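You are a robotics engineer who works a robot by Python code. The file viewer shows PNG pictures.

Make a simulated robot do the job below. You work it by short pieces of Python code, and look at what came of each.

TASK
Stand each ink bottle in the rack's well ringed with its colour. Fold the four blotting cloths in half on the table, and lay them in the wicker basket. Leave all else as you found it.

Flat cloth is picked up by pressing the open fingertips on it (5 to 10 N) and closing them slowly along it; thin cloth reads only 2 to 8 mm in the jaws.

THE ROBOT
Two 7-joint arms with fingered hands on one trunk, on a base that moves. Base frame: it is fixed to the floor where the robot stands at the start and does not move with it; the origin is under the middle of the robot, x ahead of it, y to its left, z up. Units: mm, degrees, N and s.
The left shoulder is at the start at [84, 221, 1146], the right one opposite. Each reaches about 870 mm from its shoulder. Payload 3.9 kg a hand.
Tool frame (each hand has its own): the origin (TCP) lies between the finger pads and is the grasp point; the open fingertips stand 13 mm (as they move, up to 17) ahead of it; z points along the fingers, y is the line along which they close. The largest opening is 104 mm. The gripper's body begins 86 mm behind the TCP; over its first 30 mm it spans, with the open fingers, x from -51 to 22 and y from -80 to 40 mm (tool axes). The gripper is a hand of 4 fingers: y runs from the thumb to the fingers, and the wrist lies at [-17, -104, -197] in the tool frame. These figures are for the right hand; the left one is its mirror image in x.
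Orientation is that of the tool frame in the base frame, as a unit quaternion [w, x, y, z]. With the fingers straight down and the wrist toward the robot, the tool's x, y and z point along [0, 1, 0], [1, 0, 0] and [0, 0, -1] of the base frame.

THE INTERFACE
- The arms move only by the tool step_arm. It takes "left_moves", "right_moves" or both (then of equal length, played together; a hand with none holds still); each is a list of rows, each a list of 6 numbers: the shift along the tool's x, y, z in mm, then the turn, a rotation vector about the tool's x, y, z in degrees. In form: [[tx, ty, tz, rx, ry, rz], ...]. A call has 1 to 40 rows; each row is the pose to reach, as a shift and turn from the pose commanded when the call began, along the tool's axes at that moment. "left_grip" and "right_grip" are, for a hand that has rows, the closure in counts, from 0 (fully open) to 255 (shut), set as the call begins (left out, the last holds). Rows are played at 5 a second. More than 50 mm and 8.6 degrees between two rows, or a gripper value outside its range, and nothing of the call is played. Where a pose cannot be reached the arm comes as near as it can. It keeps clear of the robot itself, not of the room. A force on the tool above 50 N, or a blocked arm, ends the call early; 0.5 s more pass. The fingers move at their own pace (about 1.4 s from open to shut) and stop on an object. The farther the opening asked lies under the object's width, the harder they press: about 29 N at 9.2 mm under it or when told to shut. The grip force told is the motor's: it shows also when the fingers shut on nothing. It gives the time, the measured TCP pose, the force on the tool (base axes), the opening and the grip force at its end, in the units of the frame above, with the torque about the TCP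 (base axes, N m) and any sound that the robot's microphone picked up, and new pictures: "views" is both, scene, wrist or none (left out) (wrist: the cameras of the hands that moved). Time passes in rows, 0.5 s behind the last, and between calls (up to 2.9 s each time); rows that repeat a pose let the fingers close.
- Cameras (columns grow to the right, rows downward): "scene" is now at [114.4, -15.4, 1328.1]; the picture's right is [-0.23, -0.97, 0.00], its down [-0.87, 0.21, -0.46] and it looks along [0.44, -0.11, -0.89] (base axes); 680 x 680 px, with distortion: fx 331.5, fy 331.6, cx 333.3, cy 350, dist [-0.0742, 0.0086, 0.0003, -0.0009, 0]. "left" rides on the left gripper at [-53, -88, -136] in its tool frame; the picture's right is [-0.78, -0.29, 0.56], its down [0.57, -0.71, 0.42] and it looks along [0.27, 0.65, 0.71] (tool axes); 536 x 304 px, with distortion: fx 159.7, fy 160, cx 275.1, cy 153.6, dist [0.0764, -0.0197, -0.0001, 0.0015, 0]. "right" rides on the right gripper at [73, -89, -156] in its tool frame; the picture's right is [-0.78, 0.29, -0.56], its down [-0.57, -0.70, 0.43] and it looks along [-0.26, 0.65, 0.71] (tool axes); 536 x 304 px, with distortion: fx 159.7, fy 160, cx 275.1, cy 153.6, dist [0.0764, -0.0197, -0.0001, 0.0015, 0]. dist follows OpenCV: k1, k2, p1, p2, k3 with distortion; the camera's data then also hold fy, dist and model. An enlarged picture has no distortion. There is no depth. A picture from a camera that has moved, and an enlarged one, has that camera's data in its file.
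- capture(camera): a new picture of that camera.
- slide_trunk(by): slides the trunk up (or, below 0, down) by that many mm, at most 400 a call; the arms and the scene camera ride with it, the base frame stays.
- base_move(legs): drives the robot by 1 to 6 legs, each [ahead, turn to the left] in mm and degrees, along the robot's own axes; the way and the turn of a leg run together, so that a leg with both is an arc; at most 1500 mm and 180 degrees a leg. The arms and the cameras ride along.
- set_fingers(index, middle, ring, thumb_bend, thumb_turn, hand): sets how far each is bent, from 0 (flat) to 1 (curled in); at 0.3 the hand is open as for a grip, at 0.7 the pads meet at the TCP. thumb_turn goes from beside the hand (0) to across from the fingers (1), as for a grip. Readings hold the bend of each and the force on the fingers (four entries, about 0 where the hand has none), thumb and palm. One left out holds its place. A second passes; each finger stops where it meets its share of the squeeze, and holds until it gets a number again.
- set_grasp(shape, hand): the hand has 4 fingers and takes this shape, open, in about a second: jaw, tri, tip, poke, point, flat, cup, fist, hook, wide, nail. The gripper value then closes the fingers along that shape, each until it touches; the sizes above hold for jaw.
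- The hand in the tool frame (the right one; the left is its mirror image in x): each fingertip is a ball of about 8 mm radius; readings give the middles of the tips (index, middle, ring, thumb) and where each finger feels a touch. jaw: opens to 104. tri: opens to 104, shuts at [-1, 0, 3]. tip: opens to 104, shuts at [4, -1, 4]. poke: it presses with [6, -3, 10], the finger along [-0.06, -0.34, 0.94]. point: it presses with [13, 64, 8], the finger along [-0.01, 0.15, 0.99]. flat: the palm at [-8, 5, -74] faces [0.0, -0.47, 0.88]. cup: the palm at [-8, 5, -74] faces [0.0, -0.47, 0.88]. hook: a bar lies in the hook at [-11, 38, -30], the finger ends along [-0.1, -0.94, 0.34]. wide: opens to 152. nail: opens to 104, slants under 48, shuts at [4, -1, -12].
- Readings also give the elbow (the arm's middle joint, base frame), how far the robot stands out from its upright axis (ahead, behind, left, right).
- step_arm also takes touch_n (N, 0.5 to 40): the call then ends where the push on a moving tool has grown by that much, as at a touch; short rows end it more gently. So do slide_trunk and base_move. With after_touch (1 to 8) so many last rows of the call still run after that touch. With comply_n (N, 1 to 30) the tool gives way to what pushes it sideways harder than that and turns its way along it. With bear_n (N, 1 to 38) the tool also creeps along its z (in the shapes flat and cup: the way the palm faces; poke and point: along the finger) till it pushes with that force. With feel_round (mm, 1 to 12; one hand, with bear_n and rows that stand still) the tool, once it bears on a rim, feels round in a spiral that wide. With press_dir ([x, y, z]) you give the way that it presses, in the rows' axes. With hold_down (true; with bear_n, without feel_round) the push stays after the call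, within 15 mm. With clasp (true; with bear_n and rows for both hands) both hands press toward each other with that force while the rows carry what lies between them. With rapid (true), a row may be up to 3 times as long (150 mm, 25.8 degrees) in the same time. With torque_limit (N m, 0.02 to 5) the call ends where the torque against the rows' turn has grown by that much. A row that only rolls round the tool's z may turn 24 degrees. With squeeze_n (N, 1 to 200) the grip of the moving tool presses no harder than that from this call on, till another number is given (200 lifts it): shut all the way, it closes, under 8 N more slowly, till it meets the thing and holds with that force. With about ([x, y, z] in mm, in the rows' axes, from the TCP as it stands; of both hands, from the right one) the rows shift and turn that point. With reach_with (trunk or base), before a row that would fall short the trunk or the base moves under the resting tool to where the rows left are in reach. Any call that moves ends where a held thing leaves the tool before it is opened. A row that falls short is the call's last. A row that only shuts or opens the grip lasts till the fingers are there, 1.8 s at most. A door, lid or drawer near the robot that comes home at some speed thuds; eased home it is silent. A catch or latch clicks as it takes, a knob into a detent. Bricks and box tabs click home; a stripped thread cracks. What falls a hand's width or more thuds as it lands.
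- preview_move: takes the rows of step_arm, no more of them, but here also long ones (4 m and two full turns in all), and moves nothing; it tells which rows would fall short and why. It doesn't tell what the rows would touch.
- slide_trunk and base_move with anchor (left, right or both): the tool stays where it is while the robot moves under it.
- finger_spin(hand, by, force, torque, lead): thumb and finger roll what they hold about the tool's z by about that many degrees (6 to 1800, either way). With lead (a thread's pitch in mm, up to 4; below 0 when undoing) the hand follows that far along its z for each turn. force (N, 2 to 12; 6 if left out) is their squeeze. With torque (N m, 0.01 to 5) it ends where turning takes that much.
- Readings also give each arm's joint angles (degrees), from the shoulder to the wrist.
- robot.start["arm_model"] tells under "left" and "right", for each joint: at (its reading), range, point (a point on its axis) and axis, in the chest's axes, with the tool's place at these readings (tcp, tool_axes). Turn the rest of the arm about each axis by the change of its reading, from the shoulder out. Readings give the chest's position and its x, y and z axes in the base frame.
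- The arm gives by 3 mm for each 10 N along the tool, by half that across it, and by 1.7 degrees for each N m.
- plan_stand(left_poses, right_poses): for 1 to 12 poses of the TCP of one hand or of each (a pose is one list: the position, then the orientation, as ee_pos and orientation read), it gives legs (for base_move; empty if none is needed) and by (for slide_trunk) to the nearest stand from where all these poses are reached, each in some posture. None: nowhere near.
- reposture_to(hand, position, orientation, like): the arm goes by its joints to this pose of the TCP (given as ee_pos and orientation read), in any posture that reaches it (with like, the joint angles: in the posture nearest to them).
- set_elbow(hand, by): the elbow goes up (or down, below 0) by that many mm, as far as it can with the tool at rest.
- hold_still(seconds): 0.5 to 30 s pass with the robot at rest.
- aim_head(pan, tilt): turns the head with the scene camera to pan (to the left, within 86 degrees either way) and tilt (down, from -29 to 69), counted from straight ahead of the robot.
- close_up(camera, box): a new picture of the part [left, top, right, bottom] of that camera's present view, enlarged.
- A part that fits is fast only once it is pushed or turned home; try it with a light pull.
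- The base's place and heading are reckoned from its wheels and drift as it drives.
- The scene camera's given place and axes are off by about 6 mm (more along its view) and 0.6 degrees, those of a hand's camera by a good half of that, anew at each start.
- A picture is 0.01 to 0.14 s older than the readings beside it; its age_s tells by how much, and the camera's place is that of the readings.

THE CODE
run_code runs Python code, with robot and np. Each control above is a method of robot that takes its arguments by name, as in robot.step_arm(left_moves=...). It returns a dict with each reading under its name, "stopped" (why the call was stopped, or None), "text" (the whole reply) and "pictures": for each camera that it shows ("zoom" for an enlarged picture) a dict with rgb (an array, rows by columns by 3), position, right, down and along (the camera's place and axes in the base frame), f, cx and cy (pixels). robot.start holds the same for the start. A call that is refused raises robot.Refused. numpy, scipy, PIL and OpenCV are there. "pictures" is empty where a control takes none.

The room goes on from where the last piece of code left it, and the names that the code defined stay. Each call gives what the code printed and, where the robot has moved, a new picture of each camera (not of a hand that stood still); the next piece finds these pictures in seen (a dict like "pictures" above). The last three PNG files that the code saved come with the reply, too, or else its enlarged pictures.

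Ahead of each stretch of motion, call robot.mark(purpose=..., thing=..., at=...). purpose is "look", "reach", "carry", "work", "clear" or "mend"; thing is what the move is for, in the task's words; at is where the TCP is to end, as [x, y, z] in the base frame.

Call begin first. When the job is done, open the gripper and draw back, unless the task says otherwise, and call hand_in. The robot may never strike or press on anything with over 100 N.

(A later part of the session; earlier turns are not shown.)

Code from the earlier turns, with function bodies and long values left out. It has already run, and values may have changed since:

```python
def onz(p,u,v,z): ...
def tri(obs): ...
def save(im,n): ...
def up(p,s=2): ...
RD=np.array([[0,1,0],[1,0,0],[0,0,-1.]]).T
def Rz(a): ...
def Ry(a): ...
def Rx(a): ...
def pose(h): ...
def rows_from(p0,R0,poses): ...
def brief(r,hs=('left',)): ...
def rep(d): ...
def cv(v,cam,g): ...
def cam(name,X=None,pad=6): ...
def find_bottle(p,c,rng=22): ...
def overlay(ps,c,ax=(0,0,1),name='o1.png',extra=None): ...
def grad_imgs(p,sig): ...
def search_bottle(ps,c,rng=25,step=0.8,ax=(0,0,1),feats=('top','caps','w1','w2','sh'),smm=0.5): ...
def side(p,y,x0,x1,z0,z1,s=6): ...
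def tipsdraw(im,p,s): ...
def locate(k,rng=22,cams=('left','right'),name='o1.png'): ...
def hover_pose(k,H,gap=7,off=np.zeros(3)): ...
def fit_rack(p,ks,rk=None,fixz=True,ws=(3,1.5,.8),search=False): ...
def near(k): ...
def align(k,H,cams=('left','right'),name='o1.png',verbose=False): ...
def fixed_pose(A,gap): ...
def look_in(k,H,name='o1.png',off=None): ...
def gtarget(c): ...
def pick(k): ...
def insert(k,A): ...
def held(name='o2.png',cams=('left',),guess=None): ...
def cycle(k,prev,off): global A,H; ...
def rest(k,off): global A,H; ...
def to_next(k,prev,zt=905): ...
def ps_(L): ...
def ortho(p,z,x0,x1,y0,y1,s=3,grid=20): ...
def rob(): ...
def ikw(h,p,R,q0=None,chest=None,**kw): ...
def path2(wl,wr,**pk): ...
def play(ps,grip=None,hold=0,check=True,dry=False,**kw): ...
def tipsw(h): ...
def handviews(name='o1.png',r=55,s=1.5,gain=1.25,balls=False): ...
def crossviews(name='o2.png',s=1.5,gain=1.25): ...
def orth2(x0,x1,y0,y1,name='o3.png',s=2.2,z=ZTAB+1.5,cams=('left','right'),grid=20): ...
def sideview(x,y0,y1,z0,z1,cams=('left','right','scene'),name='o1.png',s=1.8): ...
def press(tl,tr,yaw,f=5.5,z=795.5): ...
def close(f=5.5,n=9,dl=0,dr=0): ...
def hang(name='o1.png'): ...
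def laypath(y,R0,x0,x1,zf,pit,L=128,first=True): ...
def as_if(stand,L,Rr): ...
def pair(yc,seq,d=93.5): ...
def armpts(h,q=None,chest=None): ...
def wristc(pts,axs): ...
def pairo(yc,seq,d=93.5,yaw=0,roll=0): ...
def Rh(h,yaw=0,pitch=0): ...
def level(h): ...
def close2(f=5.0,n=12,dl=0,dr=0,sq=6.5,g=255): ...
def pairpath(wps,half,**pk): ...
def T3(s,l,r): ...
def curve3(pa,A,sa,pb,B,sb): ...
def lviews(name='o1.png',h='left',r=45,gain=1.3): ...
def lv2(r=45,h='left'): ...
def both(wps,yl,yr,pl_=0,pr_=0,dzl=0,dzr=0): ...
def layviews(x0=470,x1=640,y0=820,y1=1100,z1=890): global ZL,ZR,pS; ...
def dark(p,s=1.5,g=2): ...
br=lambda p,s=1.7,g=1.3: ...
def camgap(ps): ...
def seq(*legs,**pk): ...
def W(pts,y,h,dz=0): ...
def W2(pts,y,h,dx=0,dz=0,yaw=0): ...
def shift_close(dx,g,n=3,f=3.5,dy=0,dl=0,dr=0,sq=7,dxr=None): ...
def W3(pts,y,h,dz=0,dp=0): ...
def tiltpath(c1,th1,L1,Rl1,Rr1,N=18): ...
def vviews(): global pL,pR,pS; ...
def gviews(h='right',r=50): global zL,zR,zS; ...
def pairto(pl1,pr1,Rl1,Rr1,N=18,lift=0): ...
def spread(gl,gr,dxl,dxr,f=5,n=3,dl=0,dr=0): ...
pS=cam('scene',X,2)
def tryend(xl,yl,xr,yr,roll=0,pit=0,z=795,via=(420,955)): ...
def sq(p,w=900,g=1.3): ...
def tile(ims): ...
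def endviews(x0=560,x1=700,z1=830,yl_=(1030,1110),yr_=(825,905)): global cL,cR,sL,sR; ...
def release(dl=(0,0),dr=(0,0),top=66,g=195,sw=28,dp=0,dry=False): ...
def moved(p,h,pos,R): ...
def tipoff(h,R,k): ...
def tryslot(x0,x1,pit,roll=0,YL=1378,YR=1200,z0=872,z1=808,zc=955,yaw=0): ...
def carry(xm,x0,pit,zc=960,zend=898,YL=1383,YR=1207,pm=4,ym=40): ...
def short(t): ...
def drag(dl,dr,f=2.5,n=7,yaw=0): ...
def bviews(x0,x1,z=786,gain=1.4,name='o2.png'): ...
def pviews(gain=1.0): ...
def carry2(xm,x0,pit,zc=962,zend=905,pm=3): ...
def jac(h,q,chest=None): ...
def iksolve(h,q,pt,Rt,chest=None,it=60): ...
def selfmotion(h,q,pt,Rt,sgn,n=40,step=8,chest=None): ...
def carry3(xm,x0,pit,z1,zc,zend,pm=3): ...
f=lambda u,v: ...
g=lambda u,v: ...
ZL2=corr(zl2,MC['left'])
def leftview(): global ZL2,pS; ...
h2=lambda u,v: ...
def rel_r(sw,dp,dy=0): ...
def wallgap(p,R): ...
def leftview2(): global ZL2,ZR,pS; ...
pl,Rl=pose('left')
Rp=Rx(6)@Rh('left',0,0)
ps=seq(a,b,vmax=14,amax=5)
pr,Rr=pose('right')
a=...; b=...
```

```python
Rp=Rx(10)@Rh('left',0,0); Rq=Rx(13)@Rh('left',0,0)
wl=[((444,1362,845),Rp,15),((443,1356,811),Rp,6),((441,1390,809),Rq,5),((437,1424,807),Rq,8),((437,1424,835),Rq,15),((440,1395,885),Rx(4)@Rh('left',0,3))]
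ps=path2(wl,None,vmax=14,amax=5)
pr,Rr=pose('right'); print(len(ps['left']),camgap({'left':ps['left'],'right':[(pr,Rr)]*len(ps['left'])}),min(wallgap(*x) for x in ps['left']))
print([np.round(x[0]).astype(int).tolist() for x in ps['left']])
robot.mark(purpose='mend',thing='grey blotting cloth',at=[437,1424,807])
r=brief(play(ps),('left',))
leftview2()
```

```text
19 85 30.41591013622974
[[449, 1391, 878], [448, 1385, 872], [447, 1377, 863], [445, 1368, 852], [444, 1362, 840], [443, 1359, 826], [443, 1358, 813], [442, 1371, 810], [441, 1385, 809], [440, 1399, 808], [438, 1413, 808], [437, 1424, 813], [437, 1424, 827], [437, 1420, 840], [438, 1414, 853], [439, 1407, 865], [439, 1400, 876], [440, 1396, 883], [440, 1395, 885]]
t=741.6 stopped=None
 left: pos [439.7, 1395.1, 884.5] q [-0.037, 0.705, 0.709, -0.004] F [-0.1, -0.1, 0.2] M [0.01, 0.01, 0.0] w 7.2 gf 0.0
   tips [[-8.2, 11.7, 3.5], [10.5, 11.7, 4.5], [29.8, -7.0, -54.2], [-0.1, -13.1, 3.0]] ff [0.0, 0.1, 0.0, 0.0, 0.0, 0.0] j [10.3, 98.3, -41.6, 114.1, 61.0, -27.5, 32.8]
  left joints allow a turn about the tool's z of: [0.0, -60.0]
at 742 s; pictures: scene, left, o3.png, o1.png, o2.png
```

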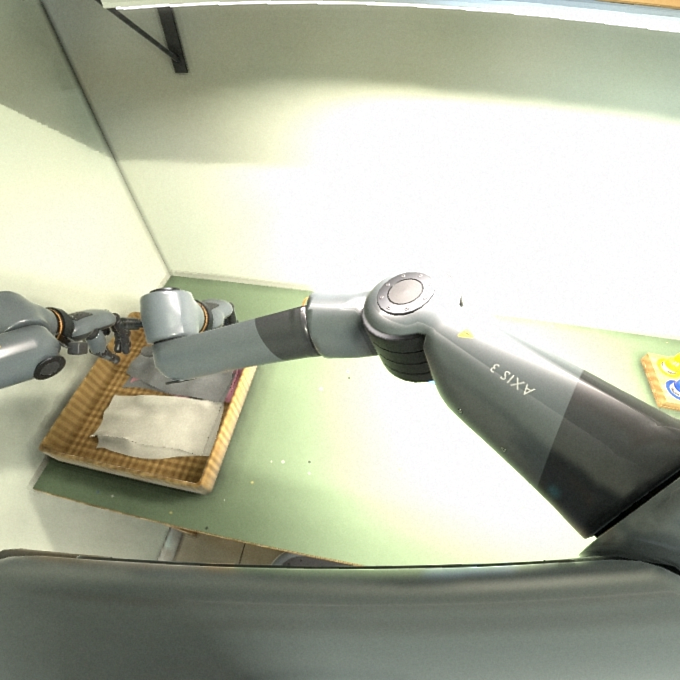

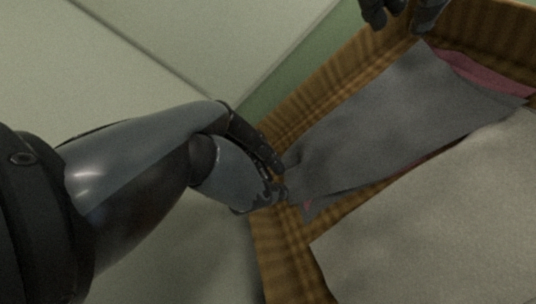

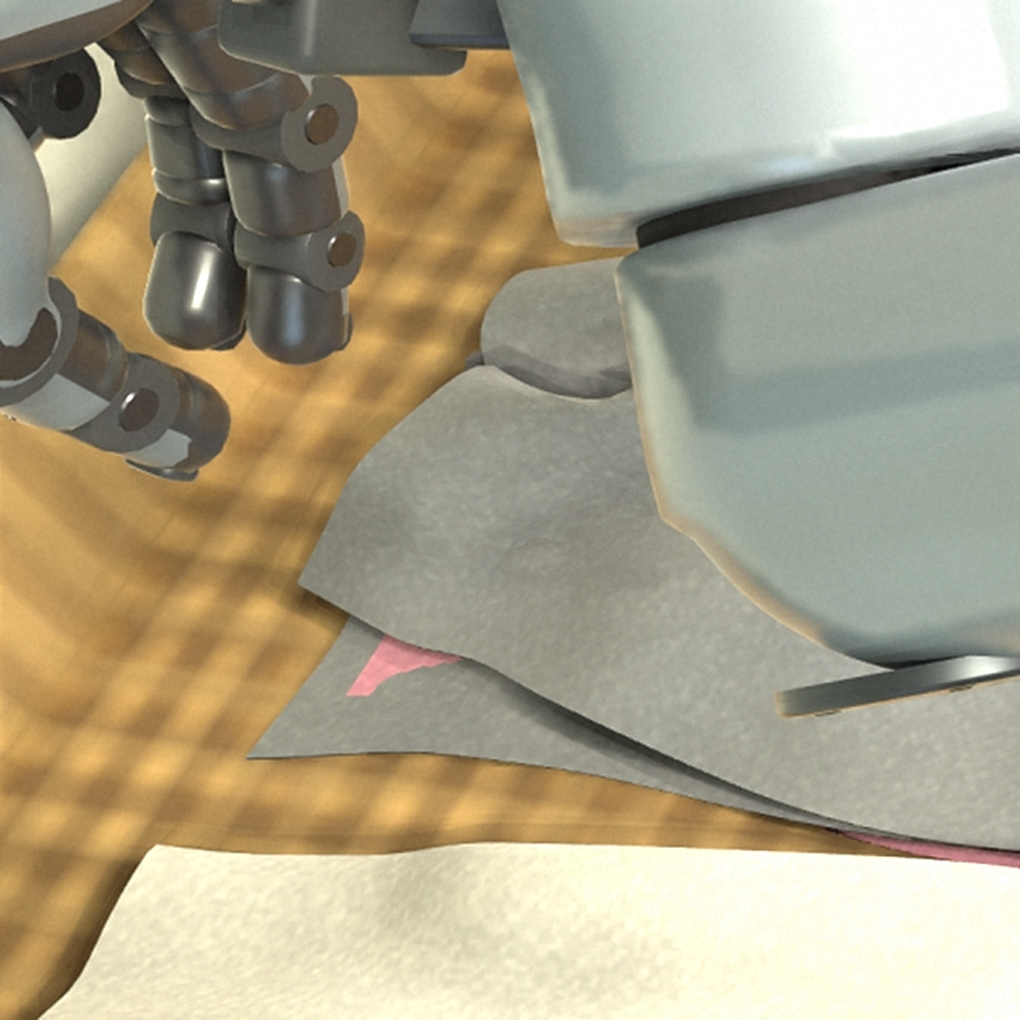

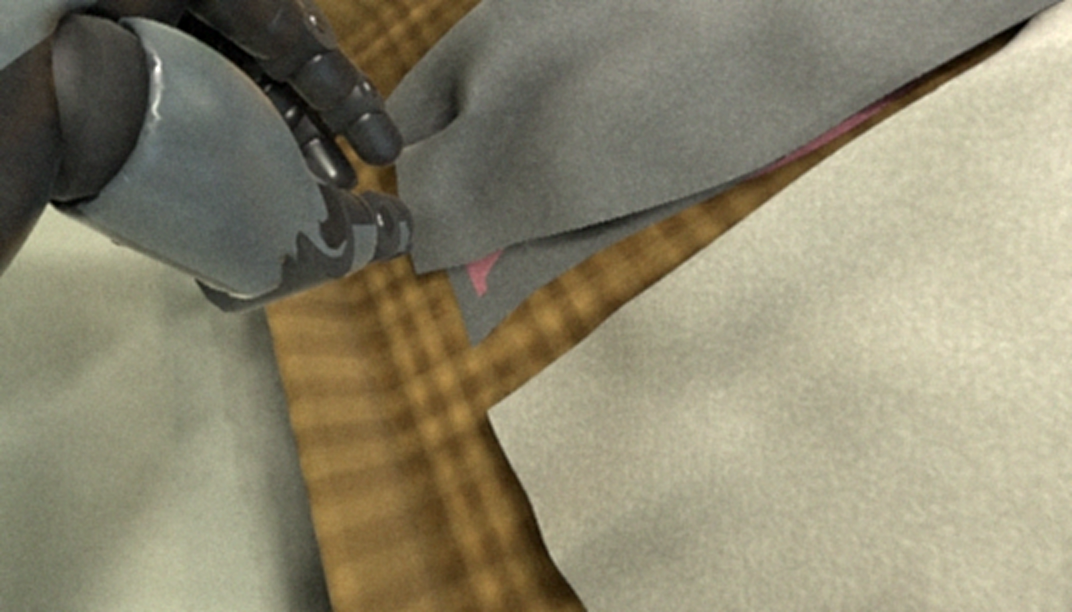

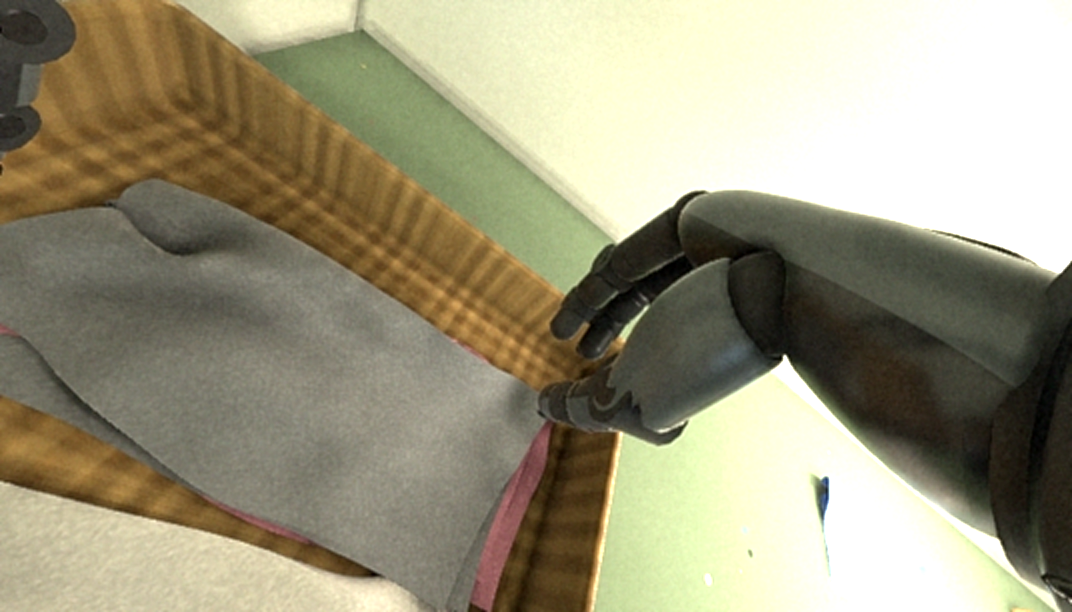

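```python
for nm,a,b in (('TL',(416,273),(299,582)),('BL',(474,346),(246,759))):
    X,e=tri([(ZL2,*h2(*a)),(pS,*g(*b))]); print(nm,X.round(1),e)
for nm,b,z in (('bottom edge',(349,617),790),('top edge1',(355,465),797),('top edge2',(420,405),800),('pleat',(485,366),805),('crease',(500,290),800)):
    print(nm,onz(pS,*g(*b),z).round(1))
print('bottom edge L',onz(ZL2,*h2(448,270),790).round(1), 'top edge L',onz(ZL2,*h2(398,195),797).round(1))
X=np.array([(x,y,z) for x in (400,530) for y in (1370,1465) for z in (785,805)],float)
pL=cam('left',X,1); pS=cam('scene',X,1)
im=np.hstack([ortho(p,791,395,535,1360,1470,6,10) for p in (pL,pS)]); im[:,:660]=np.clip(im[:,:660]*1.4,0,255); save(im,'o2.png')
```

```text
TL [ 448.8 1434.2  789.9] [1.3, 1.3]
BL [ 411.6 1423.   789.6] [0.6, 0.6]
bottom edge [ 444.3 1420.   790. ]
top edge1 [ 473.5 1431.9  797. ]
top edge2 [ 487.3 1424.2  800. ]
pleat [ 495.4 1412.1  805. ]
crease [ 516.3 1423.1  800. ]
bottom edge L [ 441.3 1420.2  790. ] top edge L [ 479.4 1424.8  797. ]
at 742 s; pictures: o2.png
```

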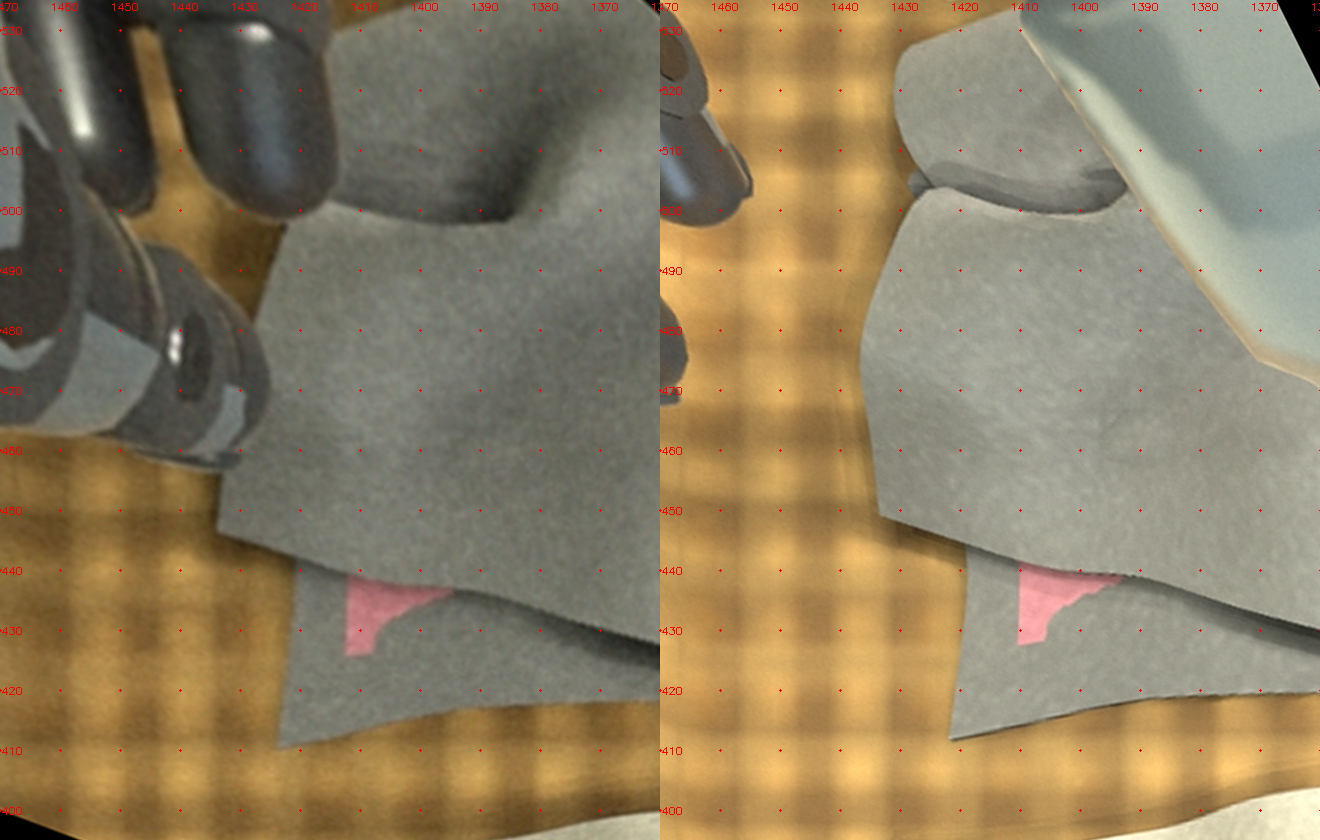

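```python
Rt=Rx(13)@Rz(10)@Ry(-20)@RD
gq=170; yy=13.1+(235-gq)*(29.8-13.1)/85
tips=np.array([[-8.6,yy+0.3,4.2],[10.7,yy,4.1],[-0.3,-yy,3.5]])
tgt=np.array([454,1429,798.5]); pt=tgt-Rt@tips[2]
print(pt.round(1),(pt+tips@Rt.T).round(), wallgap(pt,Rt))
print('knuckle',(pt+np.array([(45,-60,-45),(30,-45,-25),(30,-7,-54),(17,-104,-197)])@Rt.T).round())
wl=[(pt+[-2,-6,35],Rt,12),(pt,Rt)]
ps=path2(wl,None,vmax=20,amax=6,vend=2)
pr,Rr=pose('right'); print(len(ps['left']),camgap({'left':ps['left'],'right':[(pr,Rr)]*len(ps['left'])}),min(wallgap(*x) for x in ps['left']))
ps2={'left':ps['left']+[(pt+[-18,1,-3],Rt),(pt+[-36,2,-3],Rt)]}
print(short(play(ps2,dry=True)))
```

```text
[ 476.7 1430.5  811.3] [[ 504. 1425.  815.]
 [ 500. 1444.  820.]
 [ 454. 1429.  798.]] 22.594790992680373
knuckle [[ 398. 1457.  840.]
 [ 421. 1449.  824.]
 [ 447. 1444.  864.]
 [ 311. 1385.  954.]]
9 94 22.594790992680373
ok
at 742 s; pictures: scene
```

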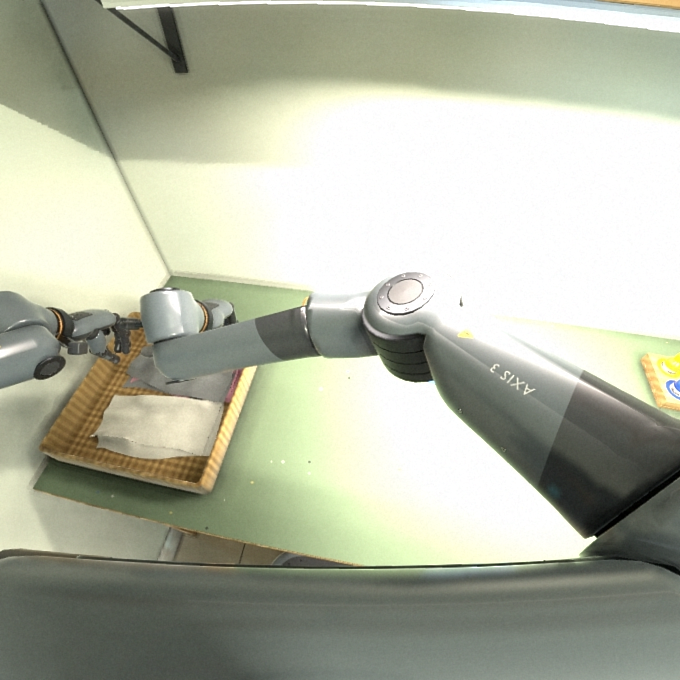

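```python
robot.mark(purpose='mend',thing='grey blotting cloth',at=list(pt))
r=brief(play(ps,grip=gq),('left',))
print(tipsw('left').round(1))
X=np.array([(x,y,z) for x in (400,530) for y in (1370,1465) for z in (785,805)],float)
pL=cam('left',X,1); pS=cam('scene',X,1)
save(np.clip(up(pL,1.8)*1.5,0,255).astype(np.uint8),'o1.png'); save(up(pS,1.5),'o3.png')
im=np.hstack([ortho(p,790,395,535,1360,1470,6,10) for p in (pL,pS)]); im[:,:660]=np.clip(im[:,:660]*1.4,0,255); save(im,'o2.png')
```

```text
t=743.7 stopped=None
 left: pos [477.2, 1430.0, 811.0] q [0.04, 0.641, 0.735, 0.219] F [0.1, -0.5, 0.3] M [0.03, 0.06, 0.05] w 33.5 gf 0.1
   tips [[-9.7, 25.0, 4.5], [10.5, 25.2, 3.8], [29.8, -7.0, -54.2], [-0.3, -25.7, 2.5]] ff [0.0, 0.1, 0.0, 0.0, 0.0, 0.1] j [-11.7, 56.7, -17.9, 92.8, -14.7, -16.6, 60.7]
  left joints allow a turn about the tool's z of: [250.0, -100.0]
[[ 503.5 1424.   814.1]
 [ 499.9 1443.2  819.3]
 [ 454.4 1428.3  799.1]]
at 744 s; pictures: scene, left, o1.png, o3.png, o2.png
```

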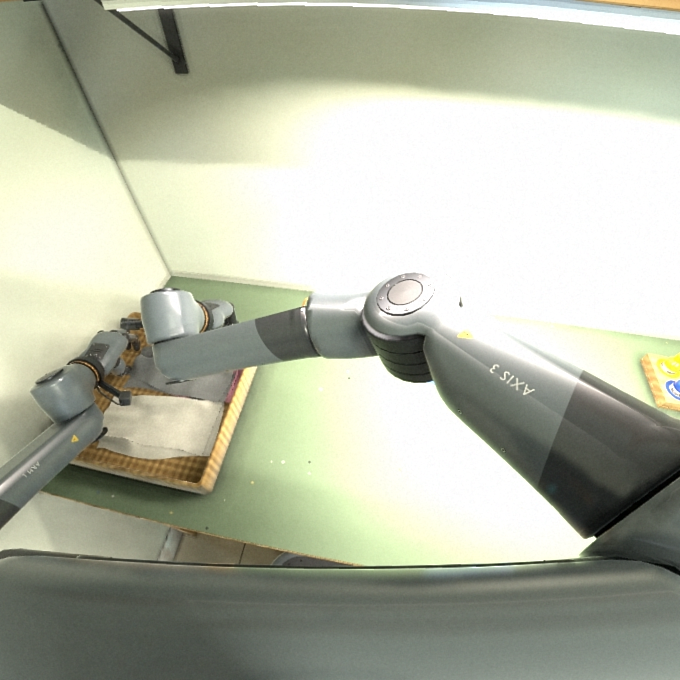

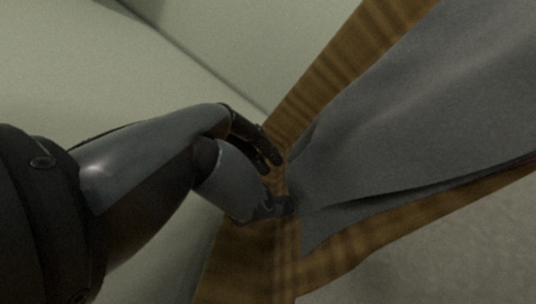

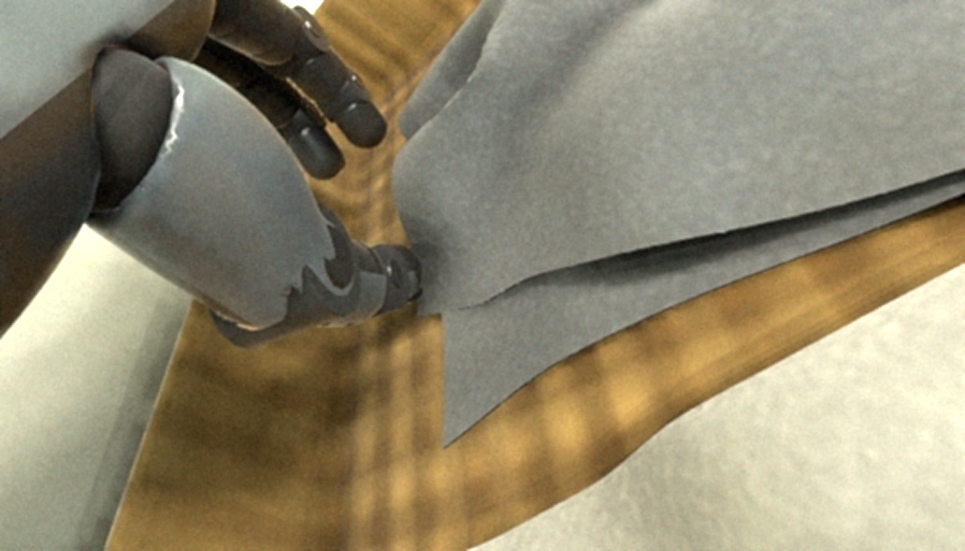

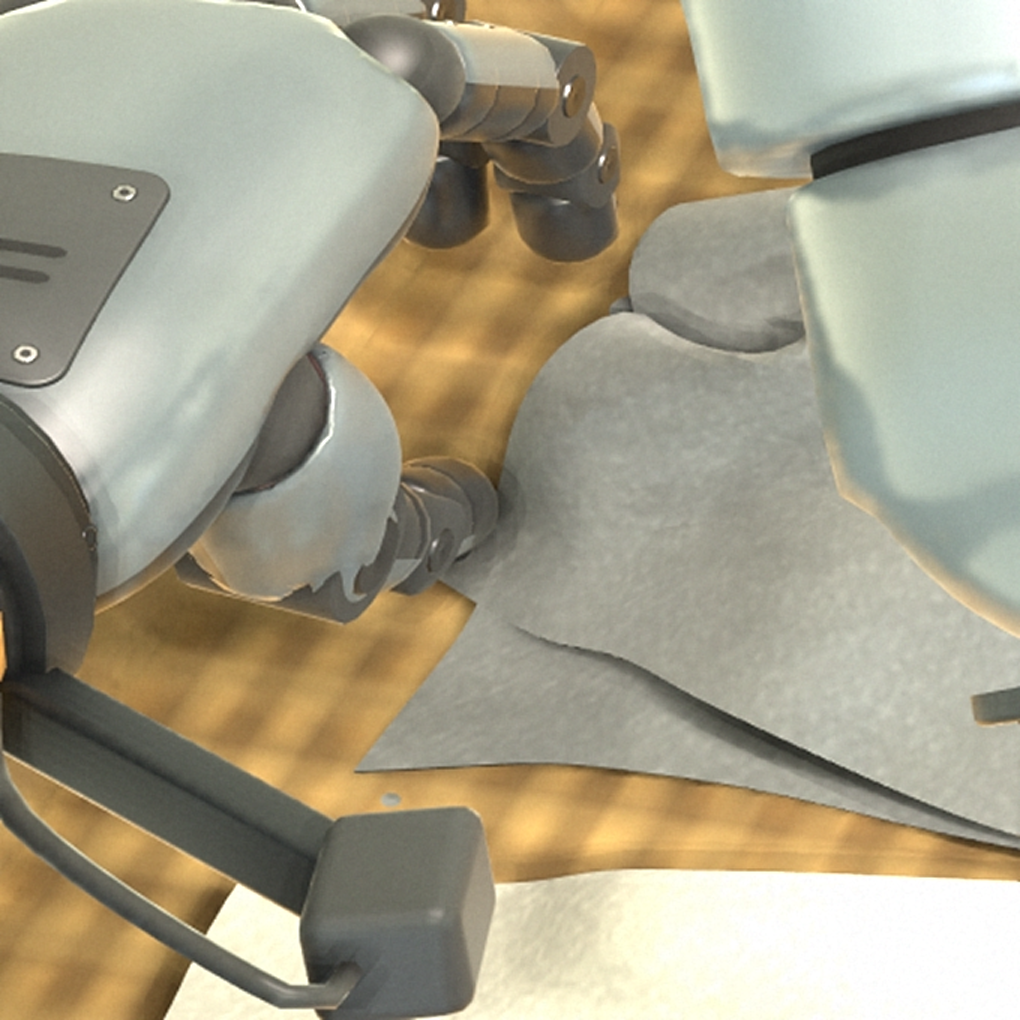

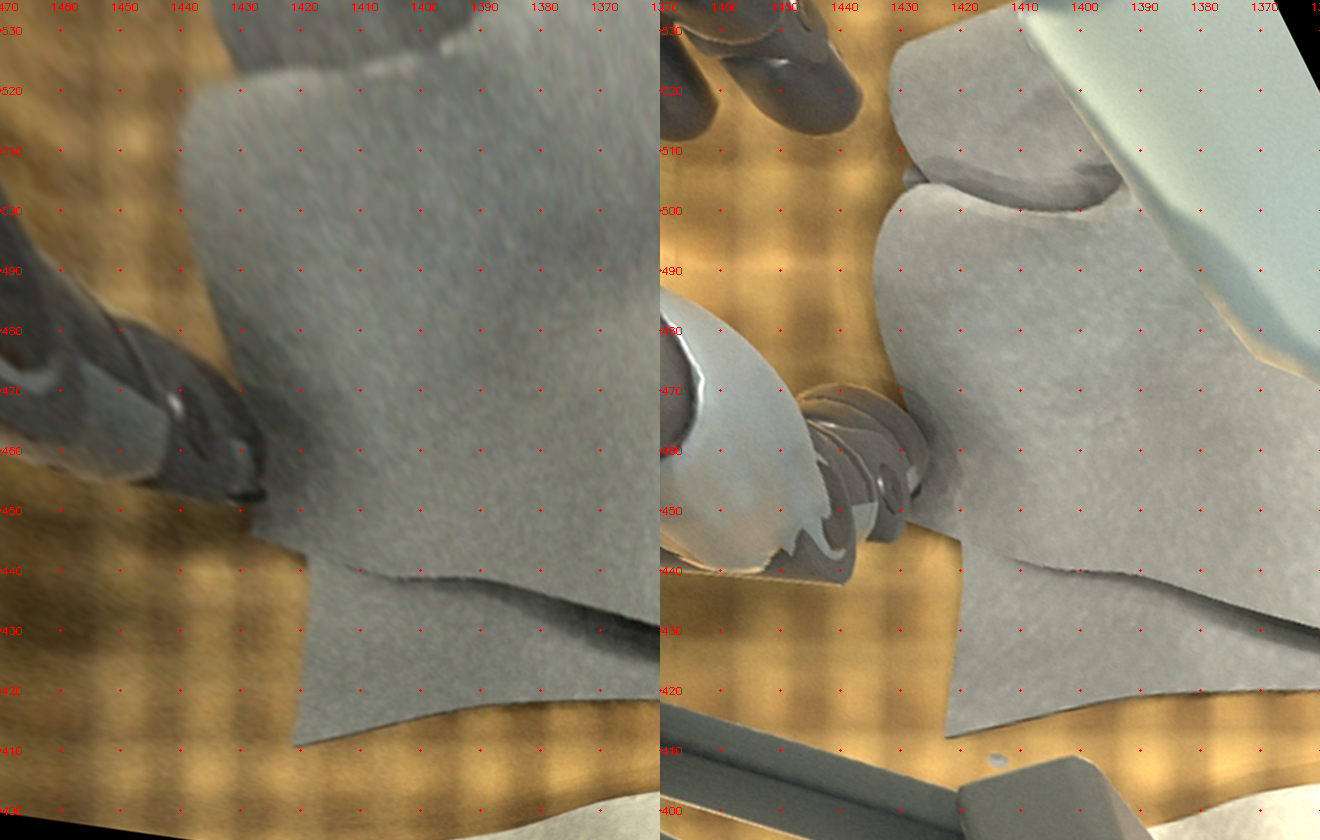

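```python
p0,R0=pose('left')
rows=[(0,-2,-1),(0,-3,-3),(0,-3,-4),(0,-3,-4),(0,-3,-4)]+[(-33*s,-3+5*s,-4) for s in (0.04,0.14,0.3,0.48,0.66,0.82,0.94,1)]
robot.mark(purpose='mend',thing='grey blotting cloth',at=list(p0+rows[-1]))
r=brief(robot.step_arm(left_moves=rows_from(p0,R0,[(p0+np.array(x,float),R0) for x in rows]),bear_n=3,press_dir=list(R0.T@[0,0,-1.])),('left',))
print(tipsw('left').round(1))
def cornerview():
    global pL,pS
    X=np.array([(x,y,z) for x in (390,530) for y in (1370,1465) for z in (785,805)],float)
    pL=cam('left',X,1); pS=cam('scene',X,1)
    save(np.clip(up(pL,1.8)*1.5,0,255).astype(np.uint8),'o1.png'); save(up(pS,1.5),'o3.png')
    im=np.hstack([ortho(p,790,385,535,1360,1470,6,10) for p in (pL,pS)]); im[:,:660]=np.clip(im[:,:660]*1.4,0,255); save(im,'o2.png')
cornerview()
```

```text
t=746.7 stopped=None
 left: pos [444.4, 1431.4, 808.2] q [0.041, 0.641, 0.735, 0.218] F [1.5, -0.5, 3.3] M [0.01, 0.08, 0.03] w 34.6 gf 0.0
   tips [[-9.7, 25.0, 4.5], [10.5, 25.2, 3.8], [29.8, -7.0, -54.2], [-0.3, -25.7, 2.5]] ff [0.0, 0.0, 0.0, 0.0, 3.3, 0.1] j [-18.7, 55.5, -13.1, 95.8, -17.1, -14.6, 60.4]
  left_touch: [None, None, None, [-3.9, -30.1, 12.7]]
  left joints allow a turn about the tool's z of: [250.0, -110.0]
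[[ 470.7 1425.4  811.3]
 [ 467.1 1444.6  816.5]
 [ 421.6 1429.6  796.3]]
at 747 s; pictures: scene, left, o1.png, o3.png, o2.png
```

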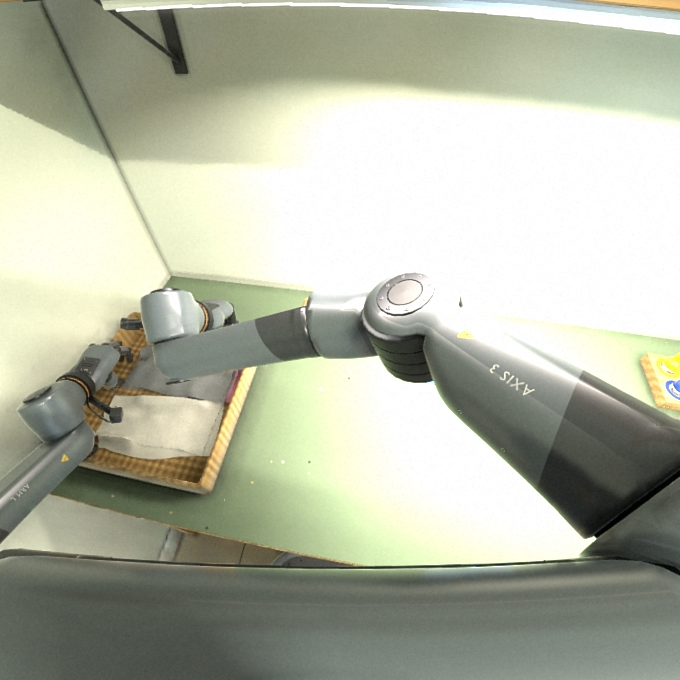

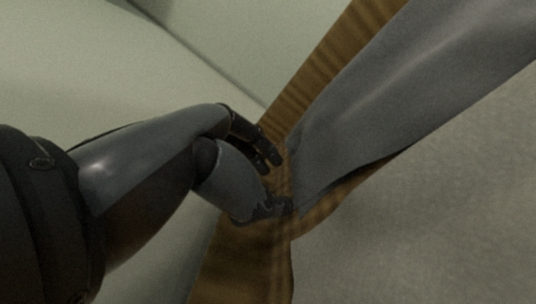

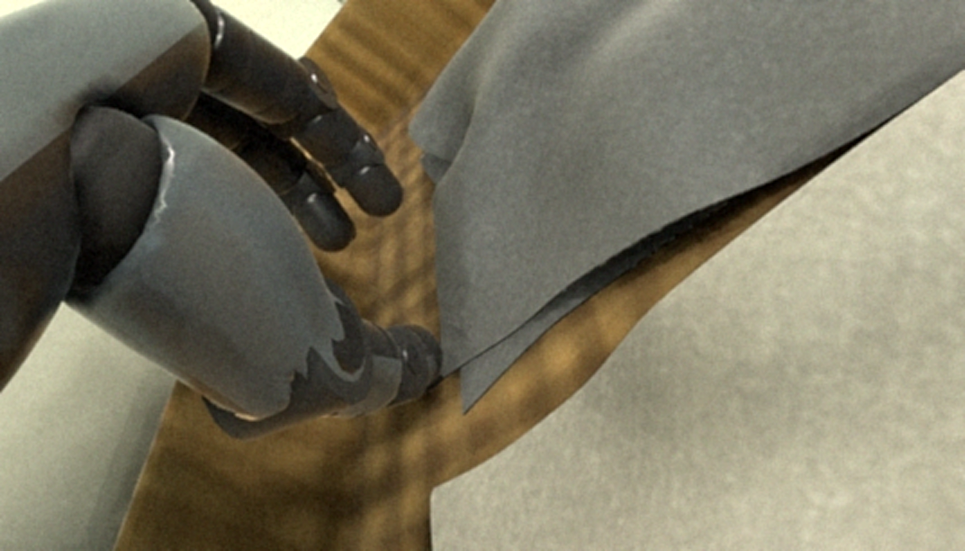

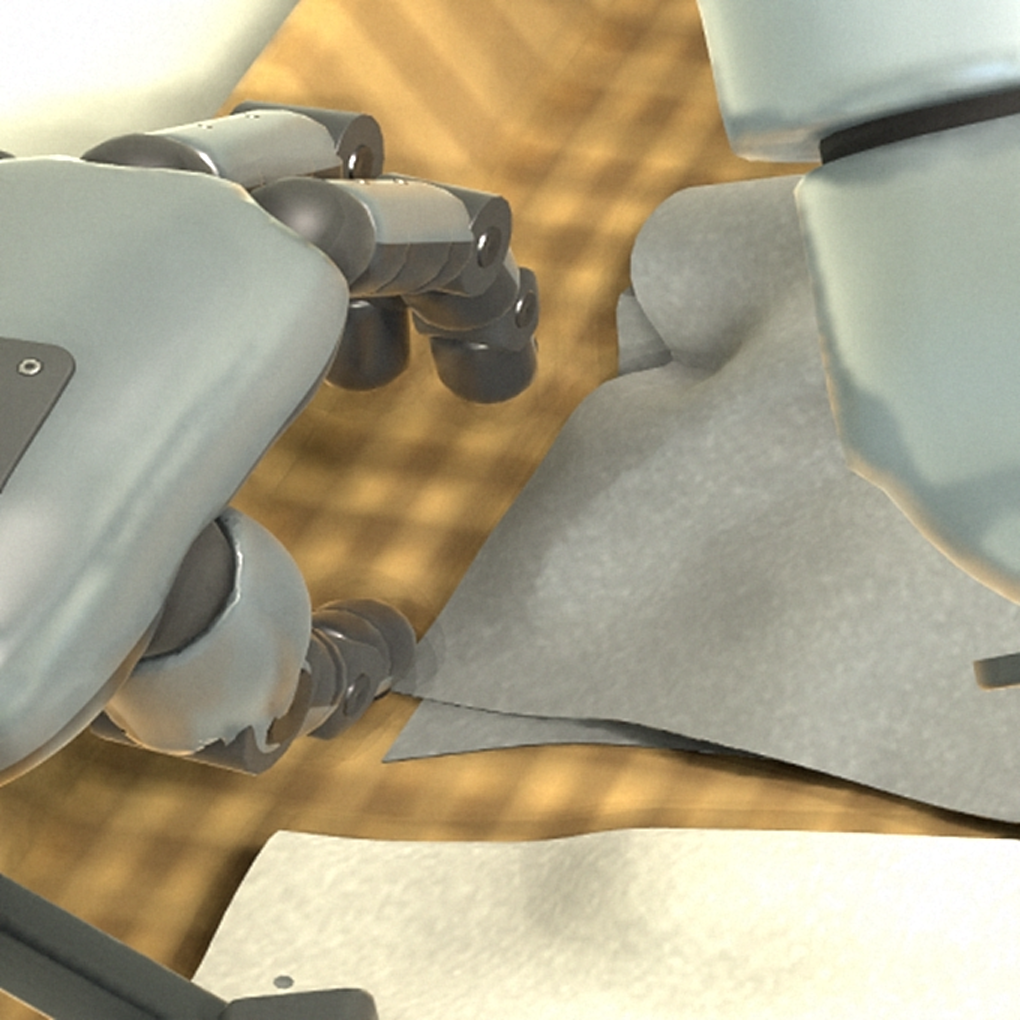

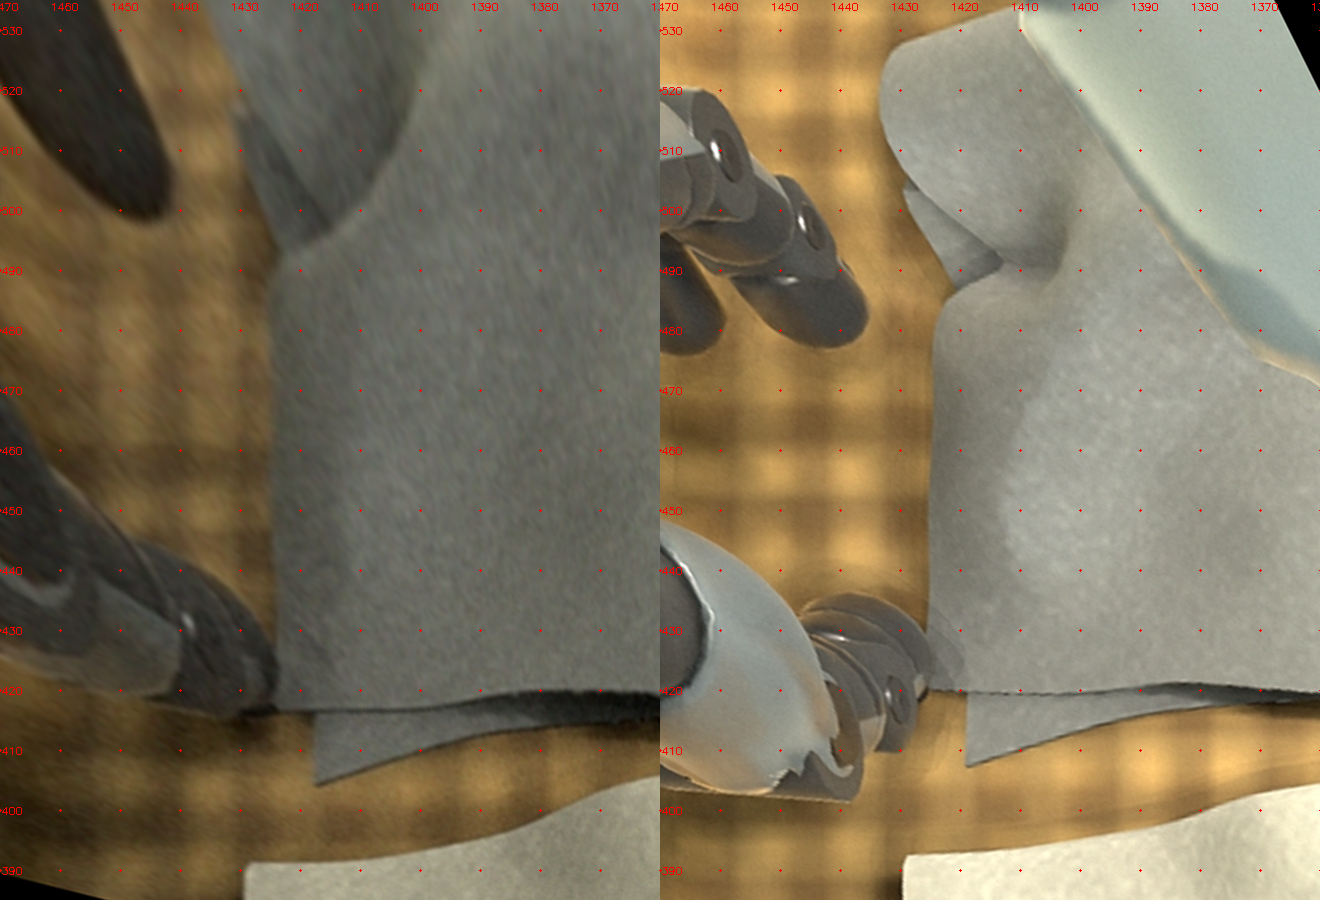

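```python
p0,R0=pose('left')
wl=[(p0+[0,1,22],R0,10),((440,1395,890),Rx(5)@Rh('left',3,-3))]
ps=path2(wl,None,vmax=24,amax=7,v0=3)
robot.mark(purpose='clear',thing='grey blotting cloth',at=[440,1395,890])
r=brief(play(ps),('left',))
X=np.array([(x,y,z) for x in (250,560) for y in (1150,1465) for z in (785,805)],float)
pL=cam('left'); pS=cam('scene',X,1); pR=cam('right')
save(up(pS,1.5),'o3.png')
im=np.hstack([ortho(p,790,250,560,1140,1470,2.4,20) for p in (pL,pS)]); im[:,:792]=np.clip(im[:,:792]*1.4,0,255); save(im,'o2.png')
```

```text
t=748.7 stopped=None
 left: pos [439.1, 1395.6, 887.0] q [-0.01, 0.69, 0.722, 0.04] F [0.3, -0.1, 0.1] M [0.0, 0.05, -0.01] w 34.6 gf 0.1
   tips [[-9.7, 25.0, 4.5], [10.5, 25.2, 3.8], [29.8, -7.0, -54.2], [-0.1, -27.1, 3.7]] ff [0.1, 0.0, 0.0, 0.0, 0.1, 0.0] j [1.5, 100.0, -38.7, 114.9, 38.6, -19.8, 53.7]
  left joints allow a turn about the tool's z of: [0.0, -60.0]
at 749 s; pictures: scene, left, o3.png, o2.png
```

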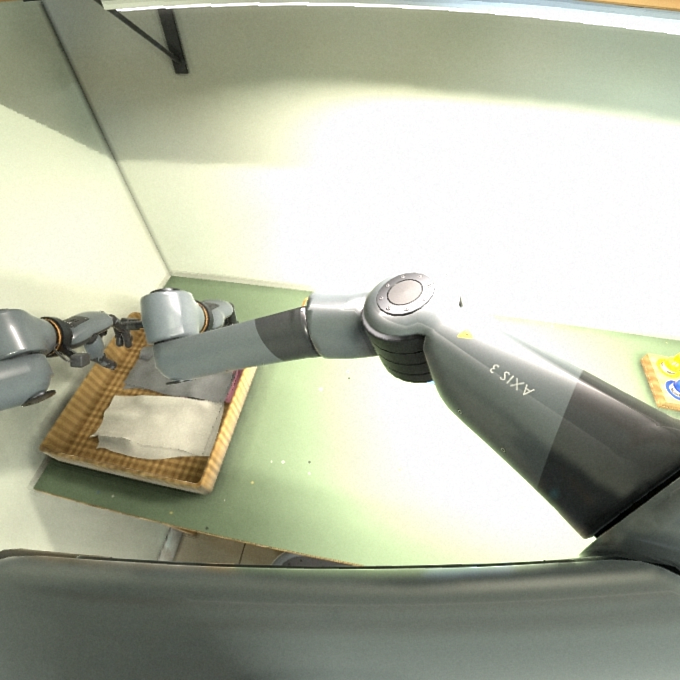

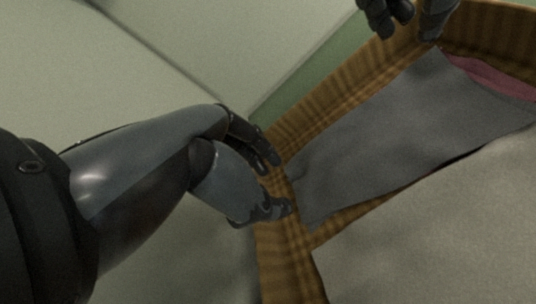

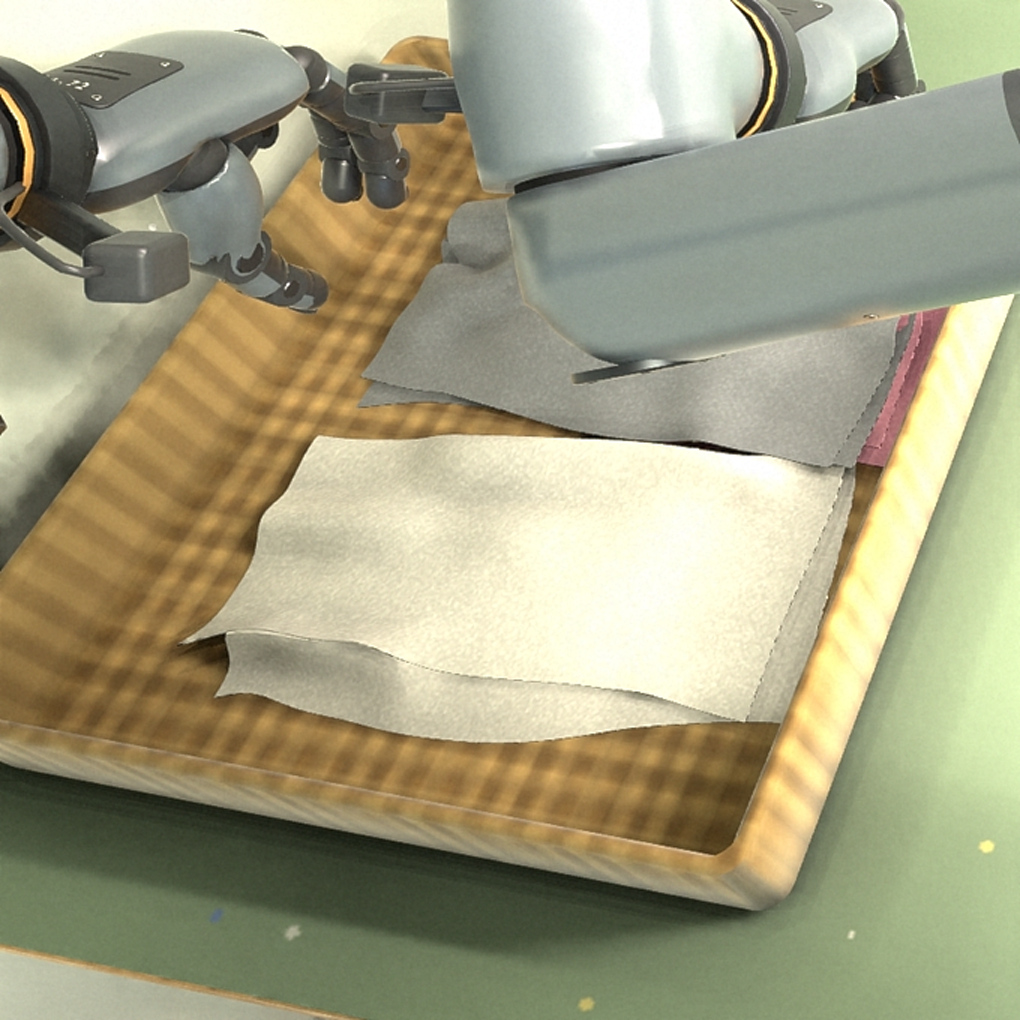

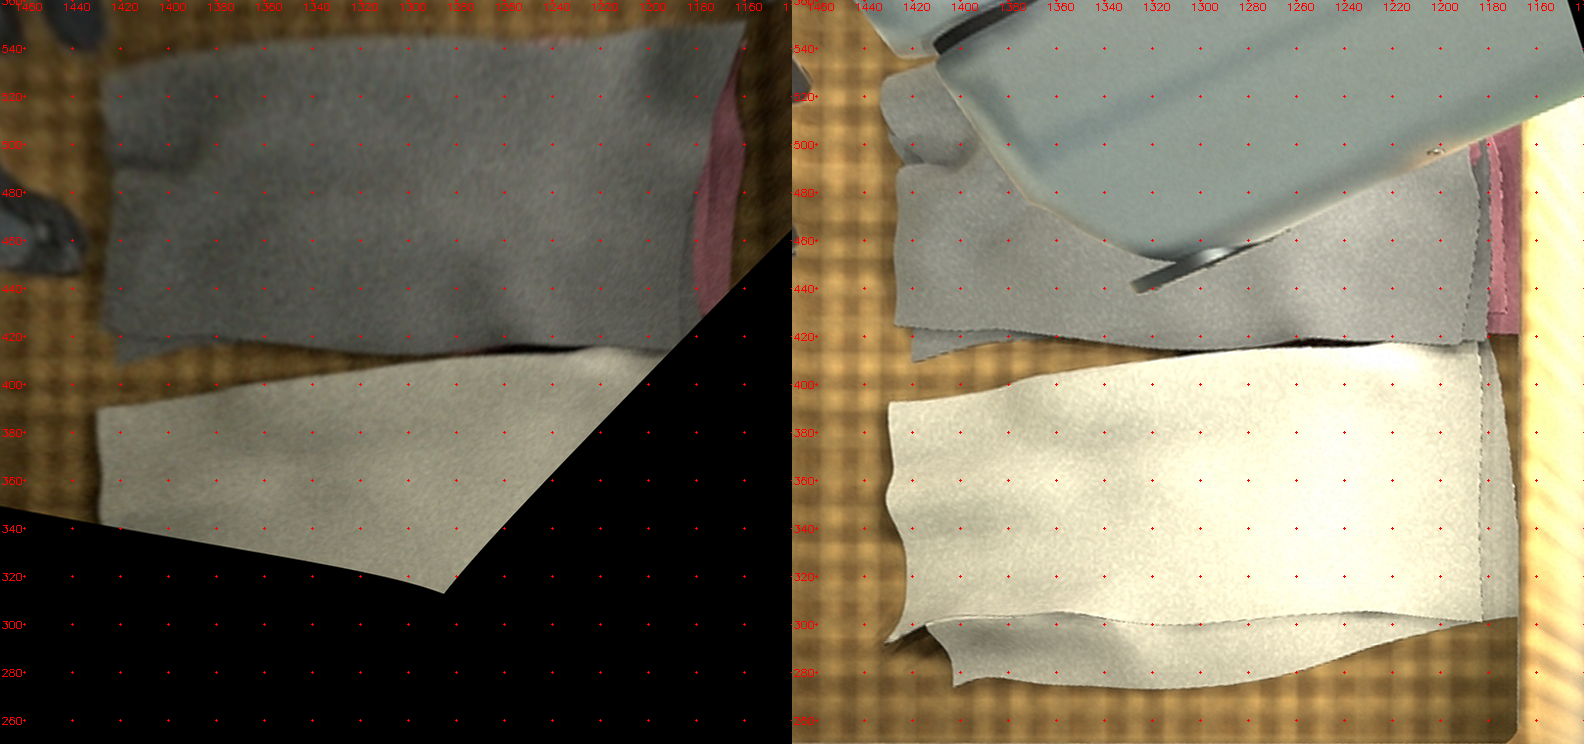

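```python
tipsC=np.array([[-8.2,11.7,3.5],[10.5,11.7,4.5],[-0.1,-13.1,3.0]])
for yaw,pit,rol in ((0,18,14),(10,18,14),(-10,18,14),(0,25,14)):
    Rt=Rx(rol)@Rz(yaw)@Ry(pit)@RD
    pt=np.array([300,1422,796])-Rt@tipsC[0]
    ps=seq(([(pt+[25,-8,60],Rt,20),(pt+[0,0,25],Rt)],None),([(pt,Rt)],None),([(pt+[-26,-6,0],Rt)],None),vmax=28,amax=8); ps.pop('right')
    print(yaw,pit,rol,pt.round(),(pt+tipsC@Rt.T).round().tolist(),round(wallgap(pt,Rt)),'knuckle',(pt+[-26,-6,0]+np.array([(45,-45,-45),(30,-30,-25),(51,-69,-100)])@Rt.T).round().tolist(),short(play(ps,dry=True)))
```

```text
0 18 14 [ 290. 1428.  805.] [[300.0, 1422.0, 796.0], [300.0, 1440.0, 800.0], [277.0, 1428.0, 806.0]] 22 knuckle [[235.0, 1452.0, 871.0], [243.0, 1443.0, 844.0], [229.0, 1444.0, 930.0]] ok
10 18 14 [ 289. 1426.  804.] [[300.0, 1422.0, 796.0], [296.0, 1440.0, 800.0], [276.0, 1424.0, 805.0]] 10 knuckle [[226.0, 1445.0, 869.0], [237.0, 1438.0, 843.0], [220.0, 1435.0, 928.0]] ok
-10 18 14 [ 292. 1430.  805.] [[300.0, 1422.0, 796.0], [303.0, 1440.0, 800.0], [278.0, 1432.0, 807.0]] 27 knuckle [[245.0, 1458.0, 872.0], [250.0, 1448.0, 845.0], [240.0, 1450.0, 932.0]] ok
0 25 14 [ 291. 1428.  806.] [[300.0, 1422.0, 796.0], [300.0, 1440.0, 800.0], [278.0, 1427.0, 809.0]] 20 knuckle [[243.0, 1451.0, 875.0], [248.0, 1443.0, 847.0], [245.0, 1442.0, 934.0]] ok
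at 749 s; pictures: scene
```

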